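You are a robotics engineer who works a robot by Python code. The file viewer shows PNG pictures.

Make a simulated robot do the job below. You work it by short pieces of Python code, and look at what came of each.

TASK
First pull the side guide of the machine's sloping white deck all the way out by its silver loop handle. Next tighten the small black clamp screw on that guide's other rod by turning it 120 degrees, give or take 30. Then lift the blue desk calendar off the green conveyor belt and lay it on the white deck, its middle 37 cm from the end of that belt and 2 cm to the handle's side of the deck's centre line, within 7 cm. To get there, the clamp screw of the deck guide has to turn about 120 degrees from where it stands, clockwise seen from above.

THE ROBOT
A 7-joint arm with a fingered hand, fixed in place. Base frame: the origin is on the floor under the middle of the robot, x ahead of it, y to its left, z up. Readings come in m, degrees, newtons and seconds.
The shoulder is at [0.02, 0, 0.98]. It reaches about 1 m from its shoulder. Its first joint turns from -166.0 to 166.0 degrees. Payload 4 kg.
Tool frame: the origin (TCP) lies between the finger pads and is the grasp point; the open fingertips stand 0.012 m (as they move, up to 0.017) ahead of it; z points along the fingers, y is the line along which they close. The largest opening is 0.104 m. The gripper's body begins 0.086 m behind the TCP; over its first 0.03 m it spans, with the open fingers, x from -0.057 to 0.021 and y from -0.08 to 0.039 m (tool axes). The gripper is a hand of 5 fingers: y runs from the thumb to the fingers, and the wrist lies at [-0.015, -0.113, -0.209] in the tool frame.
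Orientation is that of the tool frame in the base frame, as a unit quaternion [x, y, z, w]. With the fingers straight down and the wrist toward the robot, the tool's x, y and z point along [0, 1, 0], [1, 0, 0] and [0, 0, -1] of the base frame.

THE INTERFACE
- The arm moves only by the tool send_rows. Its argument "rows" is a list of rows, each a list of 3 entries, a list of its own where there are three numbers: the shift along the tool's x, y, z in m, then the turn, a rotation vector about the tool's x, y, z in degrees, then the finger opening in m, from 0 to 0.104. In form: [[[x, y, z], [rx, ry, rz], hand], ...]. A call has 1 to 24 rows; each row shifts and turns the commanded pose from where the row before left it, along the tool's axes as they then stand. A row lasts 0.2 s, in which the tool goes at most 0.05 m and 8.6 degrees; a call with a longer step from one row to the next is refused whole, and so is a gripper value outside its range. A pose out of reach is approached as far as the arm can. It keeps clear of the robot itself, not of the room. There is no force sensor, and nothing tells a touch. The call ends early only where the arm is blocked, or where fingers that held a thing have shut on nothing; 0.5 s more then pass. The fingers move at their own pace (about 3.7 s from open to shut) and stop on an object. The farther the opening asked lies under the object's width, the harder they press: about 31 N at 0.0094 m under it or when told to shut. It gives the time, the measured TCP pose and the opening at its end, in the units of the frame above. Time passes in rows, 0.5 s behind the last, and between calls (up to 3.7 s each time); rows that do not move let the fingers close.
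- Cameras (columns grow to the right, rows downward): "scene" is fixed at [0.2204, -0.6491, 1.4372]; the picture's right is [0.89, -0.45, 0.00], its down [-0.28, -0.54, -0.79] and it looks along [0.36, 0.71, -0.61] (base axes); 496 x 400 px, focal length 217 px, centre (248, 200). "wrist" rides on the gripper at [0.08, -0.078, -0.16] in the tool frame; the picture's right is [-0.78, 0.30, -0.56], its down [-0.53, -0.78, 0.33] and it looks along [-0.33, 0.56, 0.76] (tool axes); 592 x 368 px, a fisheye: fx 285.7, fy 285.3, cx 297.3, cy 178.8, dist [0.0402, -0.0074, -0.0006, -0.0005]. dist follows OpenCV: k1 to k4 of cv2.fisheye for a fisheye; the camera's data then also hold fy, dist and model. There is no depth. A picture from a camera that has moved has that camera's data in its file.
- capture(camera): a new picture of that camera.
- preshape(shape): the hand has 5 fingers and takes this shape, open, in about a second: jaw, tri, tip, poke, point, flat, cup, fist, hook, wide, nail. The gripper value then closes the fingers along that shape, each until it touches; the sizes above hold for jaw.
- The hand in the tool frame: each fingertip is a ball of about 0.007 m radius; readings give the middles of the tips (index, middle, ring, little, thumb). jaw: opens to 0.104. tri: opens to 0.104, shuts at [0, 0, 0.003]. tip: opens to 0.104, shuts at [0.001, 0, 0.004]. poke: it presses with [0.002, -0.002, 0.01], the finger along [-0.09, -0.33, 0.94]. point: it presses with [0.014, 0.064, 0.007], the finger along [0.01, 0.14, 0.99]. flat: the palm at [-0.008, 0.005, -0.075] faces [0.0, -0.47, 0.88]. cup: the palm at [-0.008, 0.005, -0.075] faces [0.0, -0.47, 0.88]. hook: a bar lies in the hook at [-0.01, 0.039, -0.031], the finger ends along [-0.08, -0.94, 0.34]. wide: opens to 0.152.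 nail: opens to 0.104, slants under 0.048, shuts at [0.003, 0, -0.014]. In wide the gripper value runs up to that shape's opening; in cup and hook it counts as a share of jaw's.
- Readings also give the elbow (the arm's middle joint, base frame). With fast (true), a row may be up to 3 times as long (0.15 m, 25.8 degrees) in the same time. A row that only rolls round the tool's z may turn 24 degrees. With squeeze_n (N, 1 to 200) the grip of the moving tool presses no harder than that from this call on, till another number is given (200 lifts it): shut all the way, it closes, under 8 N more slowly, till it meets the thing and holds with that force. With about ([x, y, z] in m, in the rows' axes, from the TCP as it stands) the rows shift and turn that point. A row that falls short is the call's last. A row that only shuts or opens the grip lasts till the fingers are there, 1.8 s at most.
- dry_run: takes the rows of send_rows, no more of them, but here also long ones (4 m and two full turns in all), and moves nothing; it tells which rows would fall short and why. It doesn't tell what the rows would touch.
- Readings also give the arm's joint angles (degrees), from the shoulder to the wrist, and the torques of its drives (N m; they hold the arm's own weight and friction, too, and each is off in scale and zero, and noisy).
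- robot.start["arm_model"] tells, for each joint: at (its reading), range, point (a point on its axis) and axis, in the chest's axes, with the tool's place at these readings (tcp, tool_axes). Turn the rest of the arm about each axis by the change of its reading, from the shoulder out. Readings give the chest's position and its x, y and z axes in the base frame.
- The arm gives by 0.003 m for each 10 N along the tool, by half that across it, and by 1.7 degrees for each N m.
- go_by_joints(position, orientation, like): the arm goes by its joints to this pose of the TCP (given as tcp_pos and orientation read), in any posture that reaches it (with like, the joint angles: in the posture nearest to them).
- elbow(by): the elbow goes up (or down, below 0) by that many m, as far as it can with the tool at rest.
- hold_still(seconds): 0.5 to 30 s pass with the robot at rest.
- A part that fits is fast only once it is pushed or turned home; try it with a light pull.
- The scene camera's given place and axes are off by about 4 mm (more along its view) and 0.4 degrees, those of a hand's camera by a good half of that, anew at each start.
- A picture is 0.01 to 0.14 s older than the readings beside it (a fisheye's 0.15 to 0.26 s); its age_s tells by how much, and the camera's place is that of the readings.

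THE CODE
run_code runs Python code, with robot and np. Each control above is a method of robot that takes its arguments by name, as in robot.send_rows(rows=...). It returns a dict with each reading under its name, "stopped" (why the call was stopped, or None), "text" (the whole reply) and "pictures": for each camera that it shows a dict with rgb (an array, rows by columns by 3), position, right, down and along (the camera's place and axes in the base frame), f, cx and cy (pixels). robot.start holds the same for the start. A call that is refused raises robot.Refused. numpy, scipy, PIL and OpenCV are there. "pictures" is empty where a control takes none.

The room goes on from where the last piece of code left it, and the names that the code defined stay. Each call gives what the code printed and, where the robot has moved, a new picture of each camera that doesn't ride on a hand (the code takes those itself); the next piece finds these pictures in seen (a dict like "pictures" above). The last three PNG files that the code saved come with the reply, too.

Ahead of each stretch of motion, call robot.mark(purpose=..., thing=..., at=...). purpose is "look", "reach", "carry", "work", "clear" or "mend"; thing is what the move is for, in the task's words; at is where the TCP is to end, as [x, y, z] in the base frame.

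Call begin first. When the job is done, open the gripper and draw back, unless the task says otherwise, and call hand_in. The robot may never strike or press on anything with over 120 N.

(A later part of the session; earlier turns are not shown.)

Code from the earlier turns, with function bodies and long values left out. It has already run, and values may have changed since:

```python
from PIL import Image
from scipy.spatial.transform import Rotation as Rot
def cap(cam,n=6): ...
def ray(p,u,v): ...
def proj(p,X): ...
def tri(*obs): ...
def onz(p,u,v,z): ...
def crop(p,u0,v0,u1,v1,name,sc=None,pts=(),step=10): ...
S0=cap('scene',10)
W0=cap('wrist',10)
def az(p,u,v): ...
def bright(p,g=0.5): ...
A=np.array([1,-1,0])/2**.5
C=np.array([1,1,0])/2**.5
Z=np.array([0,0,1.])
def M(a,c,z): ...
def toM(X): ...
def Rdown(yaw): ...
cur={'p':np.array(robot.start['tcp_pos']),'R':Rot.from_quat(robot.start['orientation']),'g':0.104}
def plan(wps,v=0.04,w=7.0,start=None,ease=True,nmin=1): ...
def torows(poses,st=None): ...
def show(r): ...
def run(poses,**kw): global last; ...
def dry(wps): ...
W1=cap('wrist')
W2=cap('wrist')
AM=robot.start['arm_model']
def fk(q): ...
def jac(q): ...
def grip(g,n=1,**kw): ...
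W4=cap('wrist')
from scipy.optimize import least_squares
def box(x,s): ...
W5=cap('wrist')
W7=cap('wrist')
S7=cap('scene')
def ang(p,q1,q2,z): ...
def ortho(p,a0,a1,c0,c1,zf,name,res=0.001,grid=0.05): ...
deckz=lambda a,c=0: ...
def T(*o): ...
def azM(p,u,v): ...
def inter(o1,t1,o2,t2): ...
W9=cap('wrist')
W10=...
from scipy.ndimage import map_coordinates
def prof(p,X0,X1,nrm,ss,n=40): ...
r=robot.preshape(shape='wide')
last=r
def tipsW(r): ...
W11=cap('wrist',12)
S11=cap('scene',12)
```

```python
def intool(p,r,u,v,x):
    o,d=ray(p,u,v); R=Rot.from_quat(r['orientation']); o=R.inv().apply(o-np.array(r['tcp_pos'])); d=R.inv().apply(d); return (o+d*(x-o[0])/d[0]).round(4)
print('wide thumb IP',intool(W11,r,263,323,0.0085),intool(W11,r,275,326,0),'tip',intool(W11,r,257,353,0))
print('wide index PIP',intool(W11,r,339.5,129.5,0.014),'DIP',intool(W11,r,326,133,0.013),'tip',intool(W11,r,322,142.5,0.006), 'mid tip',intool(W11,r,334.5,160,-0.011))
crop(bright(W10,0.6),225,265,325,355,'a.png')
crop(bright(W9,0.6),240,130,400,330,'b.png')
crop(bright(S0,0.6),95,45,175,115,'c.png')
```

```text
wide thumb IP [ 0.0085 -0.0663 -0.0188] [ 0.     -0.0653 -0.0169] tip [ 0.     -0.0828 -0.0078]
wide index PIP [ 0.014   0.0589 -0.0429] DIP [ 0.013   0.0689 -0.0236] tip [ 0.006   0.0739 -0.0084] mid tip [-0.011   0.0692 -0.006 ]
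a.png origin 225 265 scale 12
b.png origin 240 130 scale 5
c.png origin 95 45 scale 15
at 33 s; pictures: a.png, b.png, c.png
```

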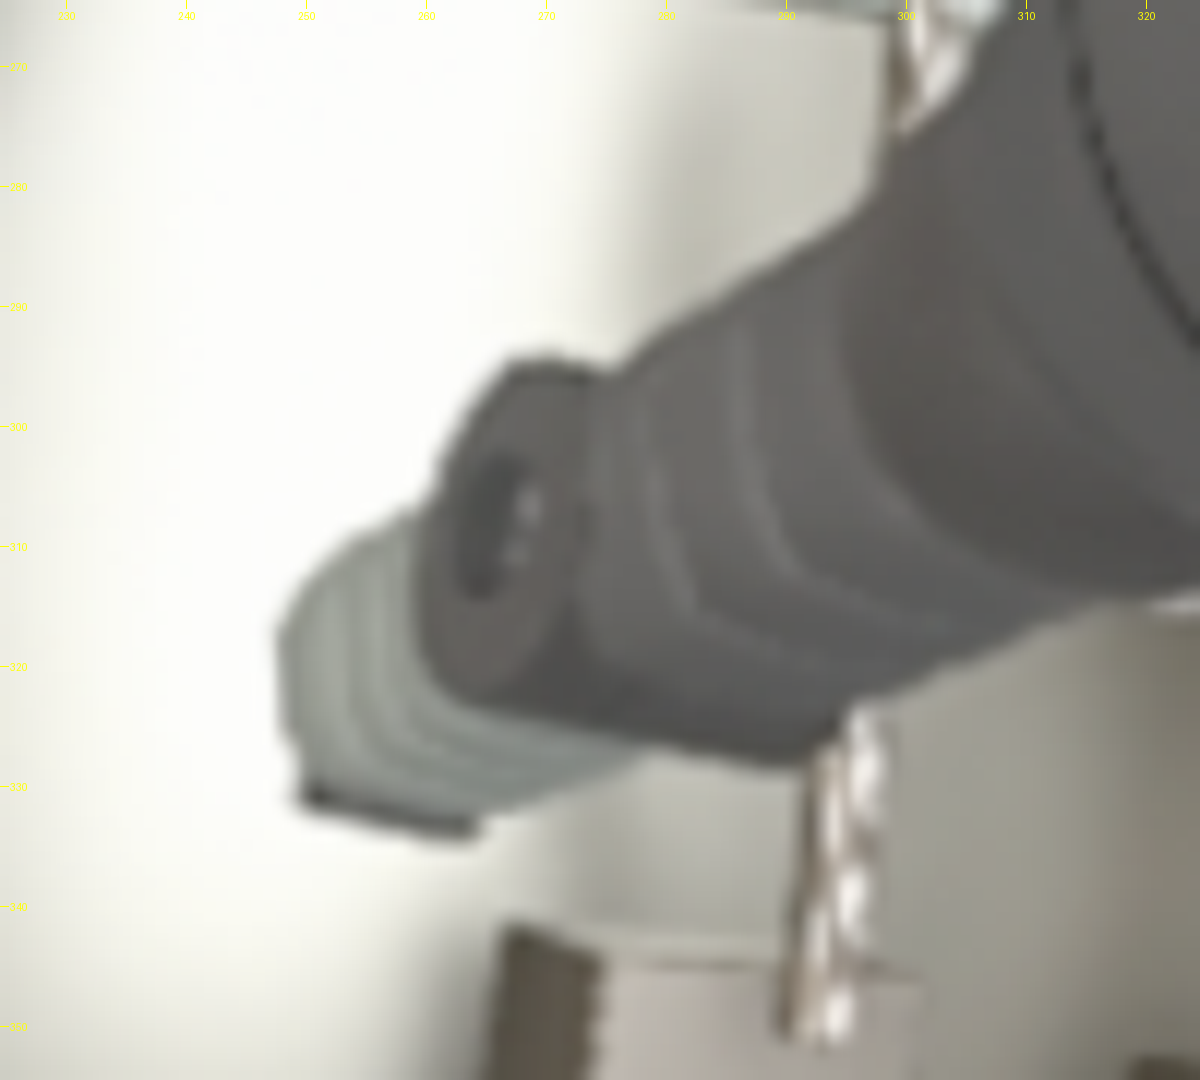

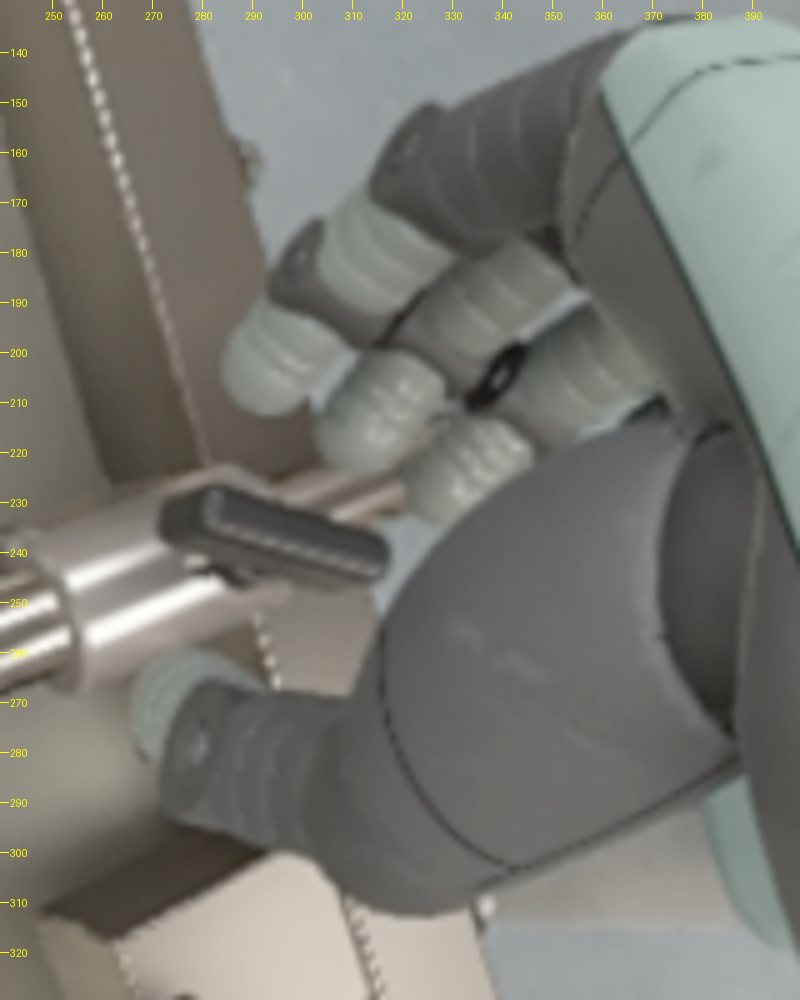

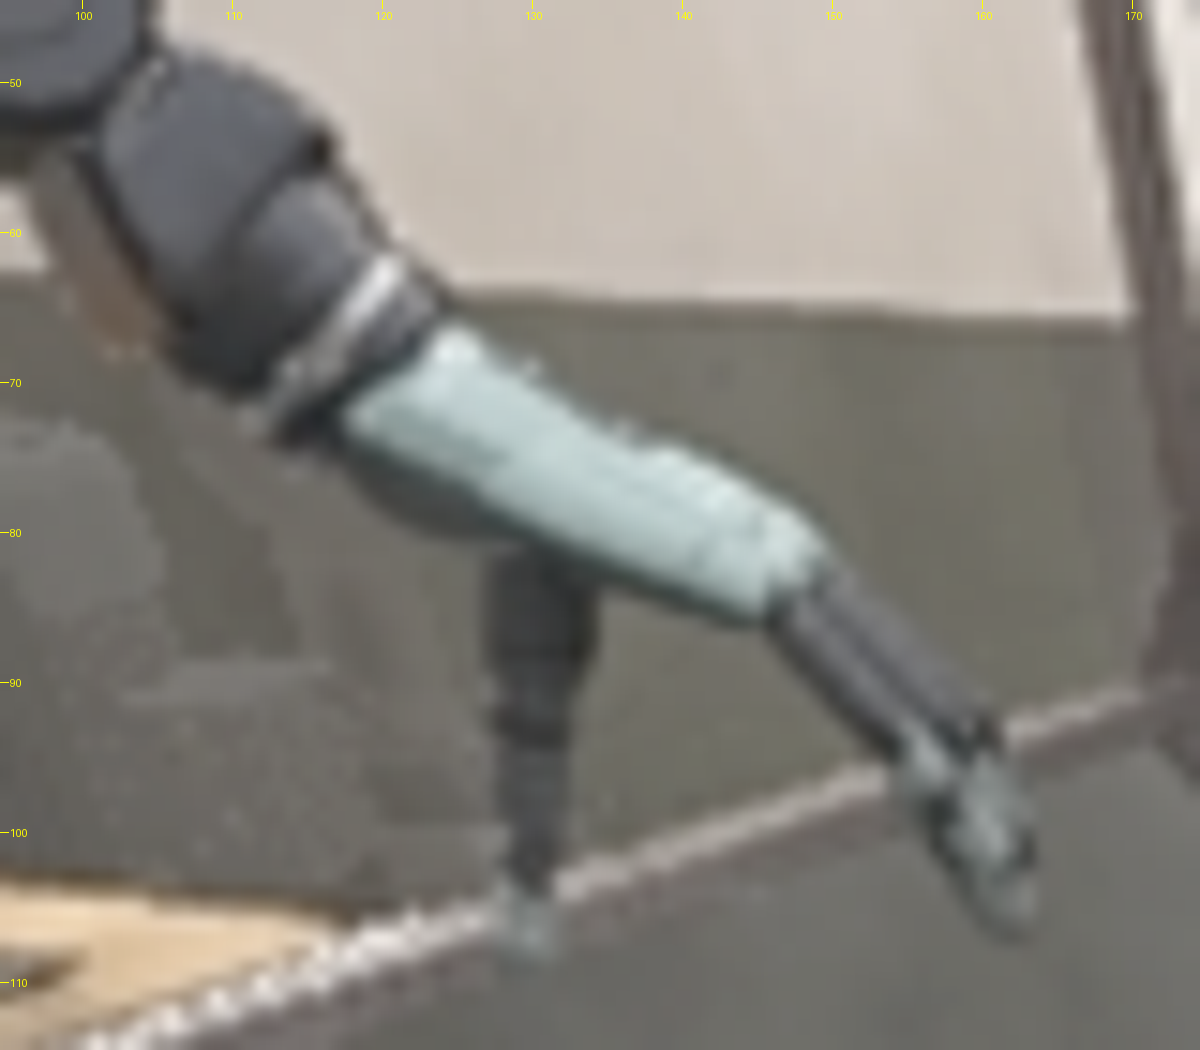

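```python
crop(bright(W0,0.6),0,0,90,60,'a.png')
crop(bright(S7,0.5),160,115,225,200,'b.png',pts=[W7['position']])
crop(bright(S0,0.5),30,60,200,200,'c.png')
```

```text
a.png origin 0 0 scale 15
b.png origin 160 115 scale 12
c.png origin 30 60 scale 7
at 33 s; pictures: a.png, b.png, c.png
```

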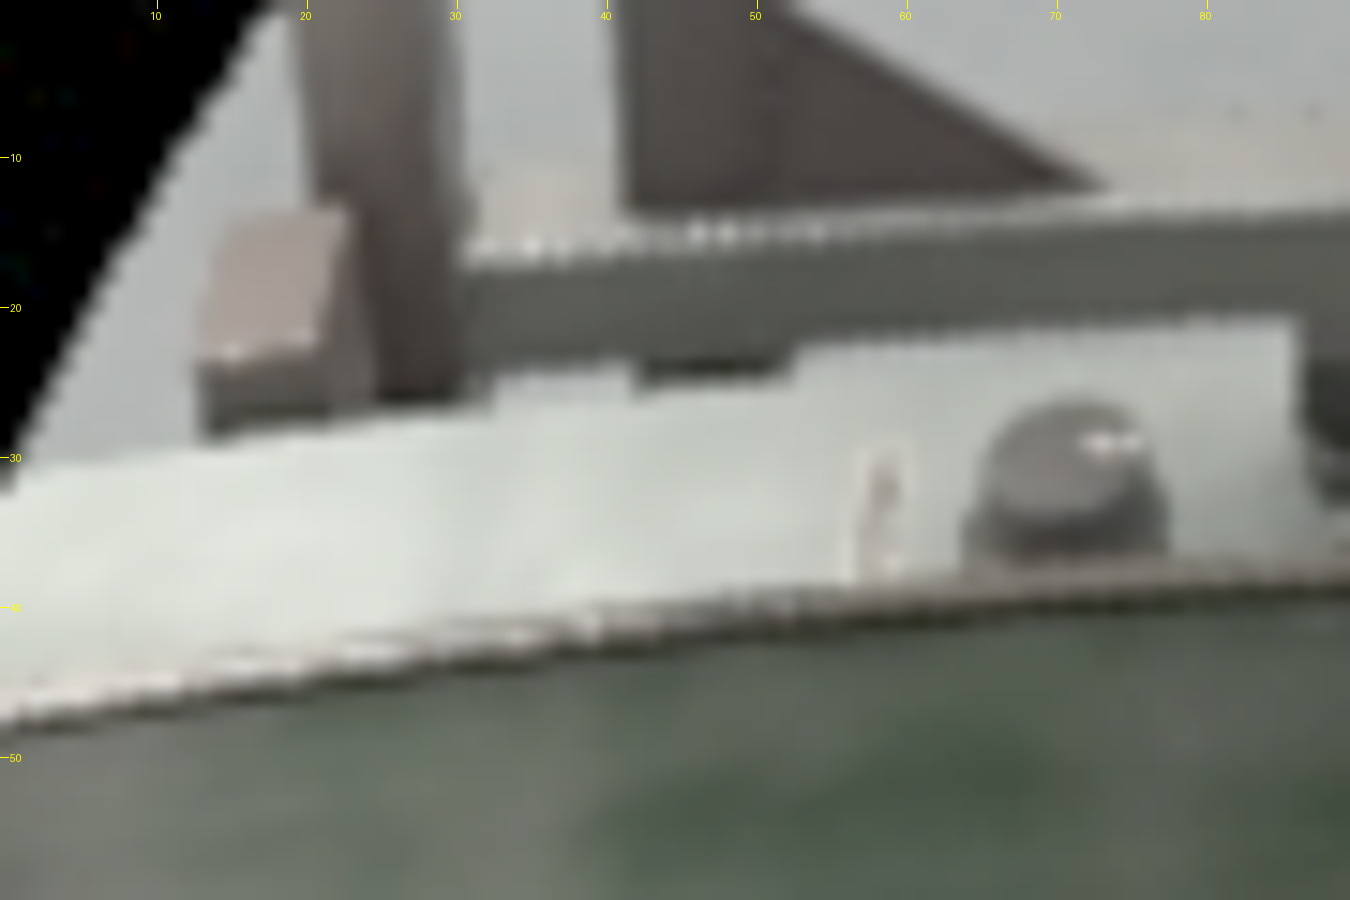

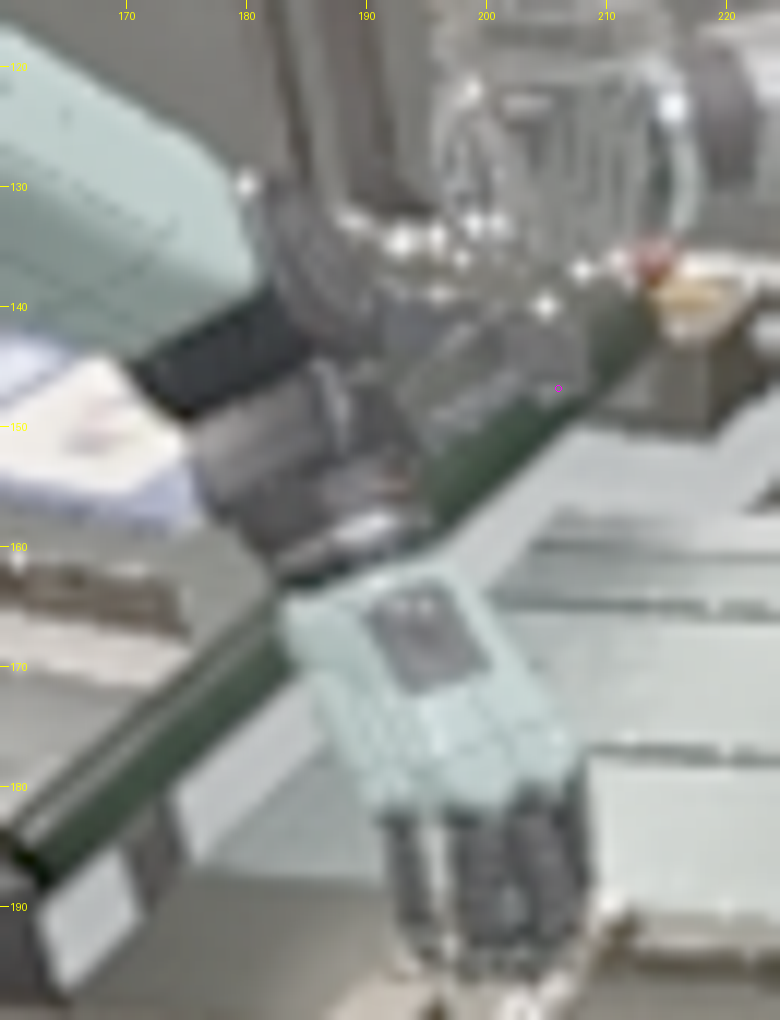

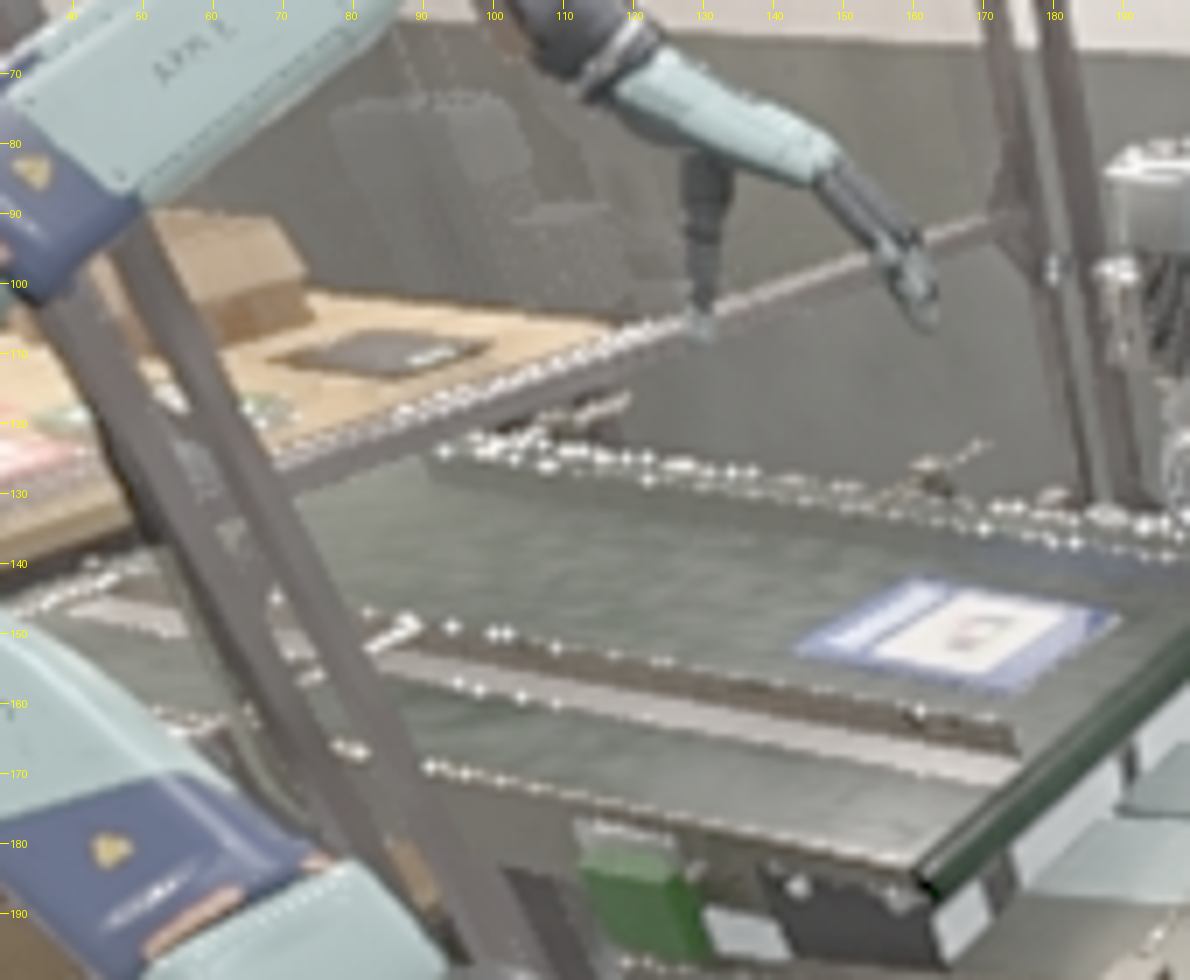

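```python
for qs,qw in [((181,120),(25,5)),((188,120),(46,5))]:
    o1,t1,_=azM(S0,*qs); o2,t2,_=azM(W0,*qw); print(inter(o1,t1,o2,t2)[0])
def ona(p,u,v,a):
    o,d=ray(p,u,v); return o+d*(a-o@A)/(d@A)
for a in (-0.32,-0.335): print(a,[toM(ona(S0,*q,a)).tolist() for q in [(75,130),(110,117),(150,101),(168,95)]])
print('black cylinder',[toM(ona(S0,*q,a)).tolist() for q in [(240,121),(240,126)] for a in (0.15,0.2,0.25)])
def Rpalm(azim,pitch,roll=0):
    z=np.array([np.cos(np.radians(azim)),np.sin(np.radians(azim)),0]); y=-Z
    return Rot.from_matrix(np.c_[np.cross(y,z),y,z])*Rot.from_euler('x',-pitch,degrees=True)*Rot.from_euler('z',roll,degrees=True)
def Rpush(psi,tau): return Rot.from_rotvec(C*np.radians(tau))*Rdown(psi)
print(Rpalm(135,30).as_matrix().round(2), toM(Rpush(90,20).apply([0,0,-1])))
LIM=np.array(AM['range'])
def ik(q,p,R):
    q=np.array(q,float)
    for it in range(60):
        t,Q,pts,axs=fk(q); e=np.r_[p-t,(R*Q.inv()).as_rotvec()*0.3]
        if np.linalg.norm(e)<2e-4: break
        J=jac(q); J[3:]*=0.3
        q=np.clip(q+np.degrees(J.T@np.linalg.solve(J@J.T+1e-4*np.eye(6),e)),LIM[:,0],LIM[:,1])
    return q,np.linalg.norm(e)
CAM=np.array([0.08,-0.078,-0.16]); WR=np.array([-0.015,-0.113,-0.209])
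def sim(ps,q,every=3):
    for i,(p,R,g) in enumerate(ps):
        q,e=ik(q,p,R)
        if i%every==every-1 or i==len(ps)-1: print(i,'q',q.round(0),'e %.4f'%e,'tcp',toM(p).round(3),'wr',toM(p+R.apply(WR)).round(2),'cam',toM(p+R.apply(CAM)).round(2),'elb',toM(fk(q)[2][3]).round(2))
    return q
np.set_printoptions(linewidth=220,suppress=True)
q=np.array(last['joint angles'])
p1=plan([(M(-0.2,0.62,0.945),Rpush(80,15),0.03),(M(-0.33,0.66,0.913),Rpush(90,20),0.008)]); q=sim(p1,q)
p2=plan([(M(-0.19,0.655,0.913),Rpush(90,20),0.008)],start=p1[-1]); q=sim(p2,q)
p3=plan([(M(-0.15,0.63,0.96),Rpush(70,20),0.02),(M(0.0,0.58,0.97),Rpalm(150,45),0.04),(M(0.08,0.62,0.905),Rpalm(112,5),0.04),(M(0.012,0.65,0.903),Rpalm(112,0),0.04)],start=p2[-1]); q=sim(p3,q)
p4=plan([(M(0.03,0.64,0.93),Rpalm(112,0),0.0),(M(0.25,0.58,0.93),Rpalm(80,0),0.0),(M(0.36,0.58,0.90),Rpalm(22,20),0.0),(M(0.36,0.55,0.86),Rpalm(22,55),0.0)],start=p3[-1]); q=sim(p4,q)
```

```text
[-0.334371    1.04887273]
[-0.28641148  1.0640094 ]
-0.32 [[-0.32, 0.3026, 1.1263], [-0.32, 0.4816, 1.1266], [-0.32, 0.7701, 1.1327], [-0.32, 0.9413, 1.1299]]
-0.335 [[-0.335, 0.3124, 1.1214], [-0.335, 0.4942, 1.1217], [-0.335, 0.7873, 1.1278], [-0.335, 0.9613, 1.1249]]
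black cylinder [[0.15, 0.9556, 1.012], [0.2, 0.8202, 1.0577], [0.25, 0.6848, 1.1035], [0.15, 0.9537, 0.9822], [0.2, 0.8185, 1.0311], [0.25, 0.6833, 1.0801]]
[[ 0.71  0.35 -0.61]
 [ 0.71 -0.35  0.61]
 [ 0.   -0.87 -0.5 ]] [ 0.342  -0.      0.9397]
2 q [-30.  12.  21. 107.   1.  23.   1.] e 0.0000 tcp [-0.056  0.54   0.968] wr [-0.01  0.42  1.17] cam [-0.11  0.45  1.13] elb [0.03 0.09 1.35]
5 q [-25.  29.  37.  95.  10.  23. -23.] e 0.0000 tcp [-0.157  0.598  0.953] wr [-0.05  0.5   1.14] cam [-0.16  0.49  1.12] elb [0.08 0.19 1.31]
8 q [-33.  45.  43.  80.   8.  24. -32.] e 0.0000 tcp [-0.268  0.645  0.93 ] wr [-0.12  0.57  1.1 ] cam [-0.23  0.53  1.08] elb [0.07 0.28 1.25]
10 q [-39.  52.  43.  72.   6.  23. -34.] e 0.0000 tcp [-0.33   0.66   0.913] wr [-0.17  0.59  1.08] cam [-0.28  0.55  1.06] elb [0.05 0.31 1.21]
2 q [-22.  51.  51.  79.   8.  27. -44.] e 0.0000 tcp [-0.213  0.656  0.913] wr [-0.06  0.59  1.08] cam [-0.16  0.54  1.06] elb [0.13 0.29 1.22]
3 q [-18.  52.  53.  80.   8.  28. -46.] e 0.0000 tcp [-0.19   0.655  0.913] wr [-0.03  0.59  1.08] cam [-0.14  0.54  1.06] elb [0.15 0.28 1.22]
2 q [-18.  37.  45.  88.  13.  25. -28.] e 0.0000 tcp [-0.154  0.632  0.959] wr [-0.02  0.54  1.13] cam [-0.13  0.53  1.12] elb [0.12 0.22 1.28]
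5 q [-25.  29.  31.  90.  13.  30.  -6.] e 0.0000 tcp [-0.119  0.614  0.964] wr [-0.01  0.52  1.16] cam [-0.12  0.54  1.15] elb [0.08 0.19 1.31]
8 q [-32.  25.  19.  89.   9.  39.  17.] e 0.0000 tcp [-0.086  0.598  0.967] wr [0.   0.52 1.17] cam [-0.1   0.57  1.16] elb [0.05 0.17 1.32]
11 q [-37.  26.  11.  86.   6.  51.  36.] e 0.0000 tcp [-0.055  0.586  0.969] wr [0.02 0.53 1.19] cam [-0.06  0.6   1.16] elb [0.04 0.18 1.32]
14 q [-38.  28.   5.  80.   5.  64.  53.] e 0.0000 tcp [-0.026  0.58   0.97 ] wr [0.04 0.55 1.2 ] cam [-0.02  0.64  1.16] elb [0.03 0.19 1.32]
17 q [-39.  33.   1.  73.   7.  77.  68.] e 0.0000 tcp [0.   0.58 0.97] wr [0.07 0.58 1.2 ] cam [0.04 0.67 1.14] elb [0.04 0.22 1.3 ]
20 q [-28.  36.   3.  76.  23.  73.  67.] e 0.0000 tcp [0.037 0.595 0.949] wr [0.16 0.57 1.15] cam [0.14 0.67 1.1 ] elb [0.08 0.23 1.29]
23 q [-18.  42.   6.  79.  38.  68.  65.] e 0.0000 tcp [0.073 0.616 0.915] wr [0.24 0.55 1.07] cam [0.22 0.65 1.03] elb [0.13 0.24 1.26]
26 q [-16.  45.  12.  83.  51.  62.  64.] e 0.0000 tcp [0.037 0.64  0.903] wr [0.22 0.55 1.02] cam [0.21 0.65 0.98] elb [0.14 0.25 1.25]
27 q [-18.  46.  13.  82.  52.  61.  64.] e 0.0000 tcp [0.012 0.65  0.903] wr [0.2  0.55 1.02] cam [0.19 0.66 0.98] elb [0.14 0.26 1.24]
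2 q [-11.  39.  11.  89.  55.  61.  63.] e 0.0000 tcp [0.085 0.619 0.93 ] wr [0.26 0.5  1.04] cam [0.26 0.6  1.01] elb [0.15 0.21 1.27]
5 q [-1. 37.  7. 92. 60. 59. 62.] e 0.0000 tcp [0.214 0.586 0.93 ] wr [0.34 0.42 1.04] cam [0.38 0.52 1.01] elb [0.17 0.18 1.28]
8 q [-1. 34.  3. 95. 64. 49. 71.] e 0.0000 tcp [0.28  0.579 0.928] wr [0.35 0.39 1.05] cam [0.42 0.47 1.01] elb [0.16 0.17 1.3 ]
11 q [-8. 32. -3. 97. 61. 36. 90.] e 0.0000 tcp [0.324 0.583 0.92 ] wr [0.33 0.4  1.07] cam [0.42 0.45 1.02] elb [0.13 0.17 1.3 ]
14 q [-22.  32. -16.  96.  50.  27. 121.] e 0.0001 tcp [0.353 0.583 0.906] wr [0.3  0.43 1.08] cam [0.4  0.44 1.03] elb [0.09 0.2  1.3 ]
17 q [-34.  38. -32.  87.  35.  42. 147.] e 0.0001 tcp [0.364 0.573 0.89 ] wr [0.3  0.47 1.1 ] cam [0.4  0.45 1.04] elb [0.06 0.24 1.28]
20 q [-33.  47. -35.  73.  27.  67. 155.] e 0.0000 tcp [0.362 0.554 0.865] wr [0.33 0.52 1.1 ] cam [0.42 0.49 1.04] elb [0.07 0.29 1.24]
21 q [-33.  48. -35.  71.  27.  71. 156.] e 0.0000 tcp [0.36 0.55 0.86] wr [0.34 0.53 1.1 ] cam [0.42 0.49 1.04] elb [0.07 0.29 1.23]
at 33 s; pictures: none, as the robot has not moved
```

```python
def adj(p,x):
    q=dict(p); B=np.c_[p['right'],p['down'],p['along']]
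    q['position']=p['position']+B@x[:3]; B2=B@Rot.from_rotvec(x[3:6]).as_matrix()
    q['right'],q['down'],q['along']=B2.T; return q
tracks={'tray':[(W1,267.5,166.5),(W7,211,124),(W10,384.5,338),(S0,230,204)],
'dot1':[(W4,320.5,72.5),(W1,226,41.5),(W0,244.5,138.7),(W11,327.5,153)],
'dot2':[(W4,244,21.5),(W1,161,22.5),(S0,204,170),(W10,240.3,119.7)],
'house':[(W10,131,6.5),(W0,91.3,140.2)],'flower':[(W10,113.3,7.7),(W0,82.5,149)],
'cnd':[(W10,161,105.7),(W0,152.2,192.3),(S0,174.5,158)],'cfd':[(W10,214.5,19.5),(W0,140.5,112.3),(S0,189.5,147)],
'hup':[(S0,221,255.5),(W1,325,352),(W2,231,194)],'hdn':[(S0,259.5,263),(W1,385.3,345.7)],
'foot':[(W4,138,9),(W1,103,52),(W0,210.5,253.5),(W10,193,260)],
'wing':[(W1,216.8,152.5),(W4,272.3,240.7),(W5,294.2,234.7),(W9,294.4,237.2),(S0,202.9,192.9)],
'bolt1':[(W0,313.5,73.5),(W4,447,74.5),(W10,440.3,116.3)],'bolt2':[(W0,300.5,58.5),(W4,441,46),(W10,433,88.7)],
'warn':[(S0,389.5,156.5),(W0,396,59.5),(W1,441,86),(W4,528,198),(W10,505,167)]}
Wt={'position':np.array(CAM),'f':285.7,'fy':285.3,'cx':297.3,'cy':178.8,'dist':W0['dist'],'model':'fisheye'}
Rl=Rot.from_quat(last['orientation'])
Wt['position']=Rl.inv().apply(W11['position']-np.array(last['tcp_pos']))
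for k in ('right','down','along'): Wt[k]=Rl.inv().apply(W11[k])
tipobs=[((0.006,0.0245,0.004),(292.5,203)),((-0.011,0.0245,0.004),(312.5,214.5)),((-0.0278,0.0245,0),(329.5,225)),((0,-0.025,0.0028),(277,270.5)),
((0.006,0.028,0.004),(294,199.5)),((-0.011,0.028,0.004),(311.5,211)),((0,-0.028,0.0028),(274,275))]
keys=list(tracks); X0=[tri(*tracks[k])[0] for k in keys]
def res(x):
    o=[x[:3]/0.0025,x[3:6]/np.radians(0.25),x[6:9]/0.004,x[9:12]/np.radians(0.4)]
    for i,k in enumerate(keys):
        for p,u,v in tracks[k]: o.append((proj(adj(p,x[:6] if p.get('model')=='fisheye' else x[6:12]),x[12+3*i:15+3*i])-(u,v))/0.7)
    for t,q in tipobs: o.append((proj(adj(Wt,x[:6]),t)-q)/1.5)
    return np.concatenate(o)
f=least_squares(res,np.r_[np.zeros(12),np.concatenate(X0)],x_scale=0.01)
xw,xs=f.x[:6],f.x[6:12]; print(xw.round(4),xs.round(4),np.sqrt(np.mean(f.fun**2)))
sd=np.sqrt(np.diag(np.linalg.inv(f.jac.T@f.jac)))
for i,k in enumerate(keys): print(k,toM(f.x[12+3*i:15+3*i]),sd[12+3*i:15+3*i].round(4))
print(f.fun[-14:].round(1))
def tipsg(g): return np.array([[0.006,0.007+g/2,0.004],[-0.011,0.007+g/2,0.004],[-0.0275,0.008+g/2,0],[-0.042,0.01+g/2,-0.012],[0,-0.008-g/2,0.003]])
print([toM(t).tolist() for t in Rpush(90,20).apply(tipsg(0.008))])
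```

```text
[ 0.0016 -0.0037 -0.0007  0.0002  0.0004  0.0007] [ 0.0009 -0.002  -0.001   0.003   0.0006 -0.0007] 0.6534089407293285
tray [0.3023 0.4046 0.8299] [0.0007 0.001  0.0015]
dot1 [0.1684 0.695  0.8148] [0.0019 0.0011 0.002 ]
dot2 [0.0135 0.6936 0.7964] [0.0018 0.0017 0.0024]
house [-0.1794  0.6874  0.9116] [0.0013 0.0021 0.0024]
flower [-0.1955  0.6746  0.9113] [0.0012 0.002  0.0023]
cnd [-0.0934  0.5816  0.9099] [0.0012 0.0013 0.0026]
cfd [-0.0864  0.7307  0.9115] [0.0019 0.0019 0.0024]
hup [0.3965 0.0895 0.8811] [0.001  0.0005 0.0018]
hdn [0.5241 0.0888 0.8968] [0.0018 0.002  0.0024]
foot [-0.0254  0.4605  0.9047] [0.0007 0.0006 0.0012]
wing [0.1875 0.3693 0.8861] [0.0004 0.0003 0.0009]
bolt1 [0.348  0.8073 0.945 ] [0.0033 0.0013 0.0019]
bolt2 [0.3039 0.8383 0.9641] [0.0031 0.0013 0.0018]
warn [1.0234 1.0032 0.8934] [0.0066 0.0024 0.0031]
[-0.1  0.1 -1.6 -0.   0.4 -0.8  0.4 -0.9 -0.2 -0.2 -0.  -0.3  1.4 -1.1]
[[-0.0127, 0.0035, 0.0004], [-0.0014, 0.0156, -0.0038], [0.0103, 0.0279, -0.0037], [0.0227, 0.0396, 0.0045], [0.0069, -0.0085, -0.0057]]
at 33 s; pictures: none, as the robot has not moved
```

```python
RP=Rot.from_rotvec(A*np.radians(-3))*Rpush(90,20)
print([toM(t).tolist() for t in RP.apply(tipsg(0.008))])
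robot.mark(purpose='reach',thing='blue desk calendar (its rear edge, to slide it over the end of the belt)',at=M(-0.326,0.652,0.915).round(3).tolist())
ps=plan([(M(-0.15,0.585,0.958),Rpush(72,13),0.04),(M(-0.29,0.642,0.934),RP,0.008),(M(-0.325,0.652,0.927),RP,0.008)],v=0.022)
print(len(ps),[toM(p+R.apply(CAM)).round(3).tolist() for p,R,g in ps[-8:]])
d=dry(ps)
if 'every row is in reach' in d['text']:
    r=run(ps)
    W12=adj(cap('wrist',8),xw); S12=adj(cap('scene',8),xs)
    crop(bright(W12,0.7),0,0,592,368,'a.png',step=20,pts=tipsW(r))
    crop(bright(S12,0.7),100,80,220,190,'b.png',pts=tipsW(r))
```

```text
[[-0.0127, 0.0035, 0.0002], [-0.0014, 0.0153, -0.0046], [0.0103, 0.0277, -0.0052], [0.0227, 0.0398, 0.0024], [0.0069, -0.0088, -0.0053]]
18 [[-0.171, 0.496, 1.115], [-0.184, 0.505, 1.111], [-0.197, 0.513, 1.106], [-0.211, 0.522, 1.101], [-0.224, 0.531, 1.095], [-0.239, 0.539, 1.09], [-0.261, 0.545, 1.086], [-0.272, 0.548, 1.084]]
every row is in reach
fingertips at the last pose, as now bent (base frame): [[0.234, 0.77, 0.958], [0.25, 0.77, 0.951], [0.266, 0.77, 0.951], [0.288, 0.759, 0.961], [0.233, 0.609, 0.923]]
t 37.2 stopped None tcp [0.232, 0.6913, 0.9273] M [-0.3248  0.6529  0.9273] err(M) [0.0002 0.0009 0.0003] rot err [-0.16  0.02 -0.08] gap 0.0084
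 q [-38.7, 50.4, 42.7, 71.4, 7.4, 27.5, -31.6] tau [-0.31, -22.81, 5.74, -8.55, 0.42, -0.69, -0.06] elbow [0.2504, 0.1826, 1.2212]
 tips [[0.0057, 0.0112, 0.0031], [-0.0117, 0.0101, 0.0038], [-0.0272, 0.0122, 0.0006], [-0.0413, 0.0138, -0.0125], [-0.0007, -0.0116, 0.0033]]
a.png origin 0 0 scale 2
b.png origin 100 80 scale 10
at 37 s; pictures: scene, a.png, b.png
```

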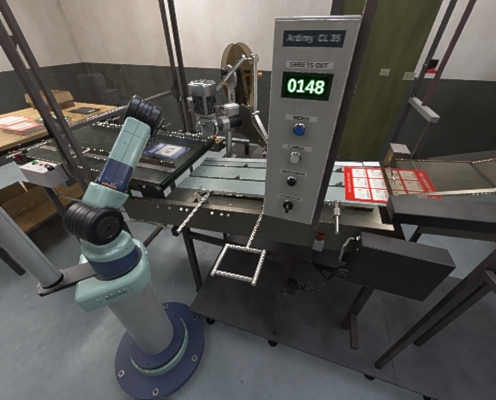

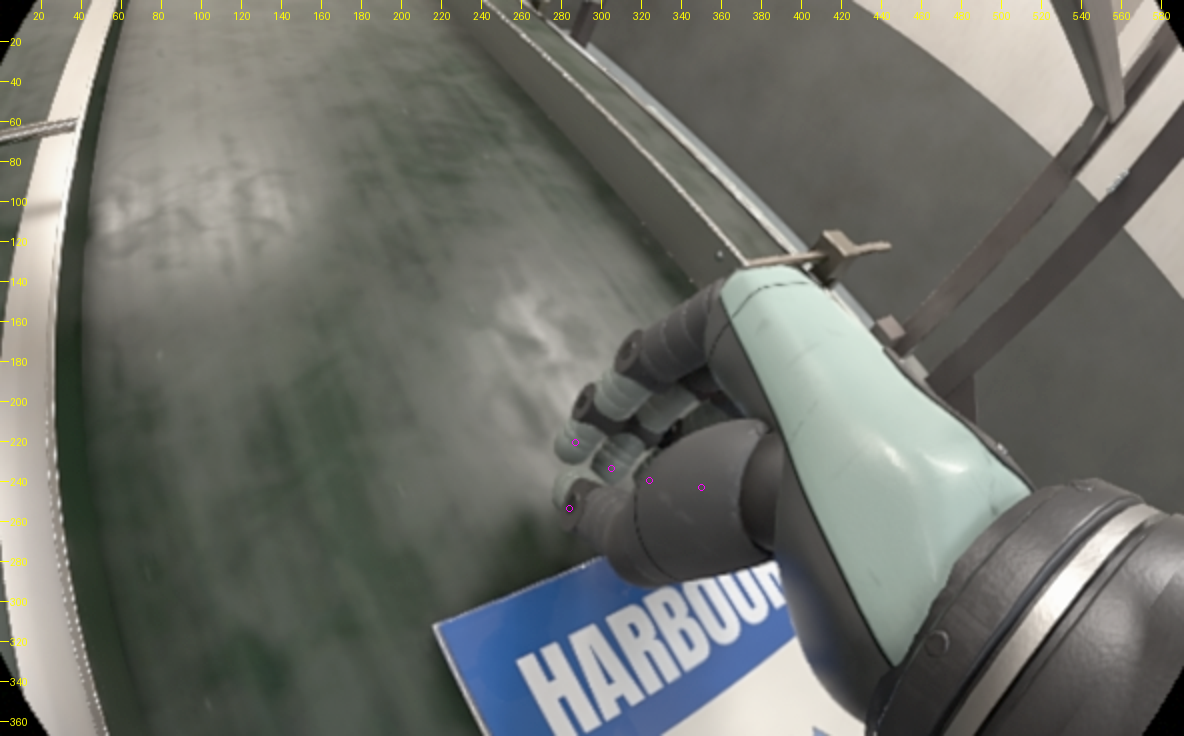

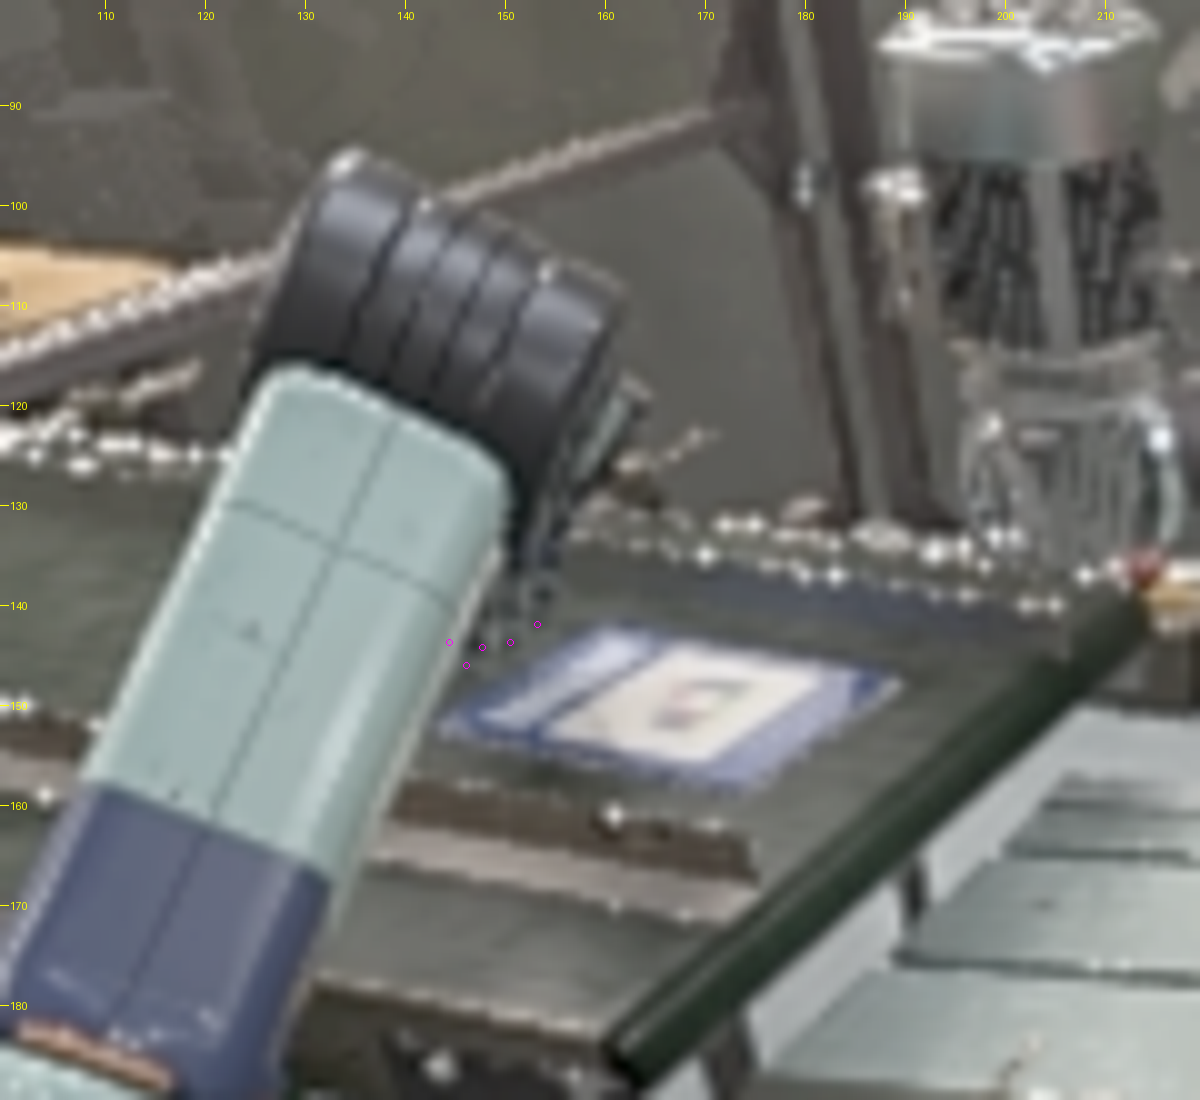

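```python
W0c=adj(W0,xw); W10c=adj(W10,xw); S0c=adj(S0,xs)
print(T((W12,218.5,312),(W0c,26,212)),T((W12,218.5,312),(S0c,142.3,152.3)))
print([toM(t).tolist() for t in tipsW(r)])
ims=[]
for p in (W12,W10c,W0c):
    ortho(p,-0.33,-0.21,0.57,0.70,lambda a,c:0.909+0*a,'t.png',res=0.00025,grid=0.02); ims.append(np.array(Image.open('t.png')))
Image.fromarray(np.hstack(ims)).save('t.png')
```

```text
([-0.3019, 0.5906, 0.9091], [0.0005, 0.0005]) ([-0.3026, 0.5894, 0.9097], [0.0008, 0.0008])
[[-0.3371, 0.6568, 0.9283], [-0.325, 0.6681, 0.9226], [-0.315, 0.6805, 0.9217], [-0.3022, 0.6921, 0.9304], [-0.3177, 0.6449, 0.9216]]
at 37 s; pictures: t.png
```

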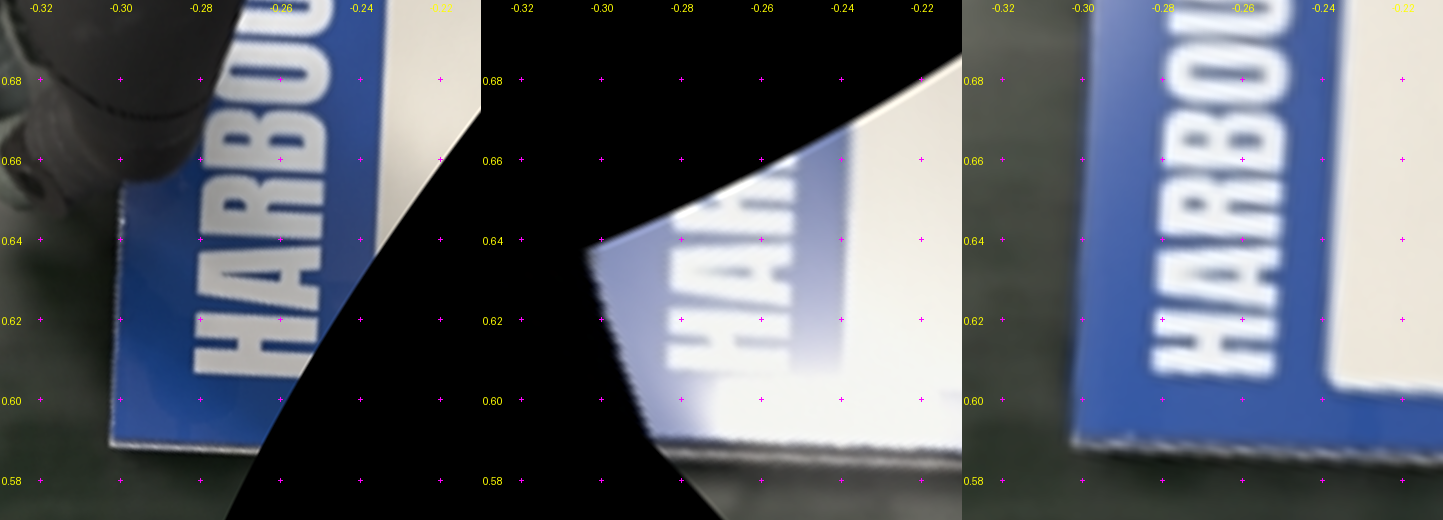

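```python
robot.mark(purpose='work',thing='blue desk calendar (slide it till its edge stands over the end of the belt)',at=M(-0.191,0.642,0.9155).round(3).tolist())
ps=[(M(-0.325,0.652,0.921),RP,0.008),(M(-0.324,0.652,0.916),RP,0.008),(M(-0.321,0.652,0.9155),RP,0.008)]
ps+=plan([(M(-0.191,0.642,0.9155),RP,0.008)],v=0.011,start=ps[-1])
r=run(ps)
W13=adj(cap('wrist',8),xw); S13=adj(cap('scene',8),xs)
crop(bright(W13,0.7),0,0,592,368,'a.png',step=20,pts=tipsW(r))
crop(bright(S13,0.7),130,100,250,200,'b.png',pts=tipsW(r))
ortho(W13,-0.26,-0.02,0.54,0.72,lambda a,c:0.909+0*a,'t.png',res=0.00025,grid=0.02)
print([toM(t).tolist() for t in tipsW(r)])
```

```text
t 40.8 stopped None tcp [0.3203, 0.5917, 0.9146] M [-0.1919  0.6449  0.9146] err(M) [-0.0009  0.0029 -0.0009] rot err [-0.18  0.01  0.03] gap 0.0085
 q [-19.0, 50.2, 51.5, 80.6, 9.3, 30.5, -43.8] tau [1.28, -21.15, 4.71, -7.33, 0.07, -0.3, -0.13] elbow [0.2934, 0.0947, 1.2225]
 tips [[0.0057, 0.0112, 0.0031], [-0.0117, 0.0101, 0.0038], [-0.0266, 0.0119, 0.0014], [-0.0413, 0.0138, -0.0125], [-0.0007, -0.0116, 0.0033]]
a.png origin 0 0 scale 2
b.png origin 130 100 scale 11
[[-0.2042, 0.6488, 0.9156], [-0.1921, 0.6601, 0.9099], [-0.1826, 0.6718, 0.9083], [-0.1693, 0.684, 0.9177], [-0.1849, 0.6369, 0.9089]]
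at 41 s; pictures: scene, a.png, b.png, t.png
```

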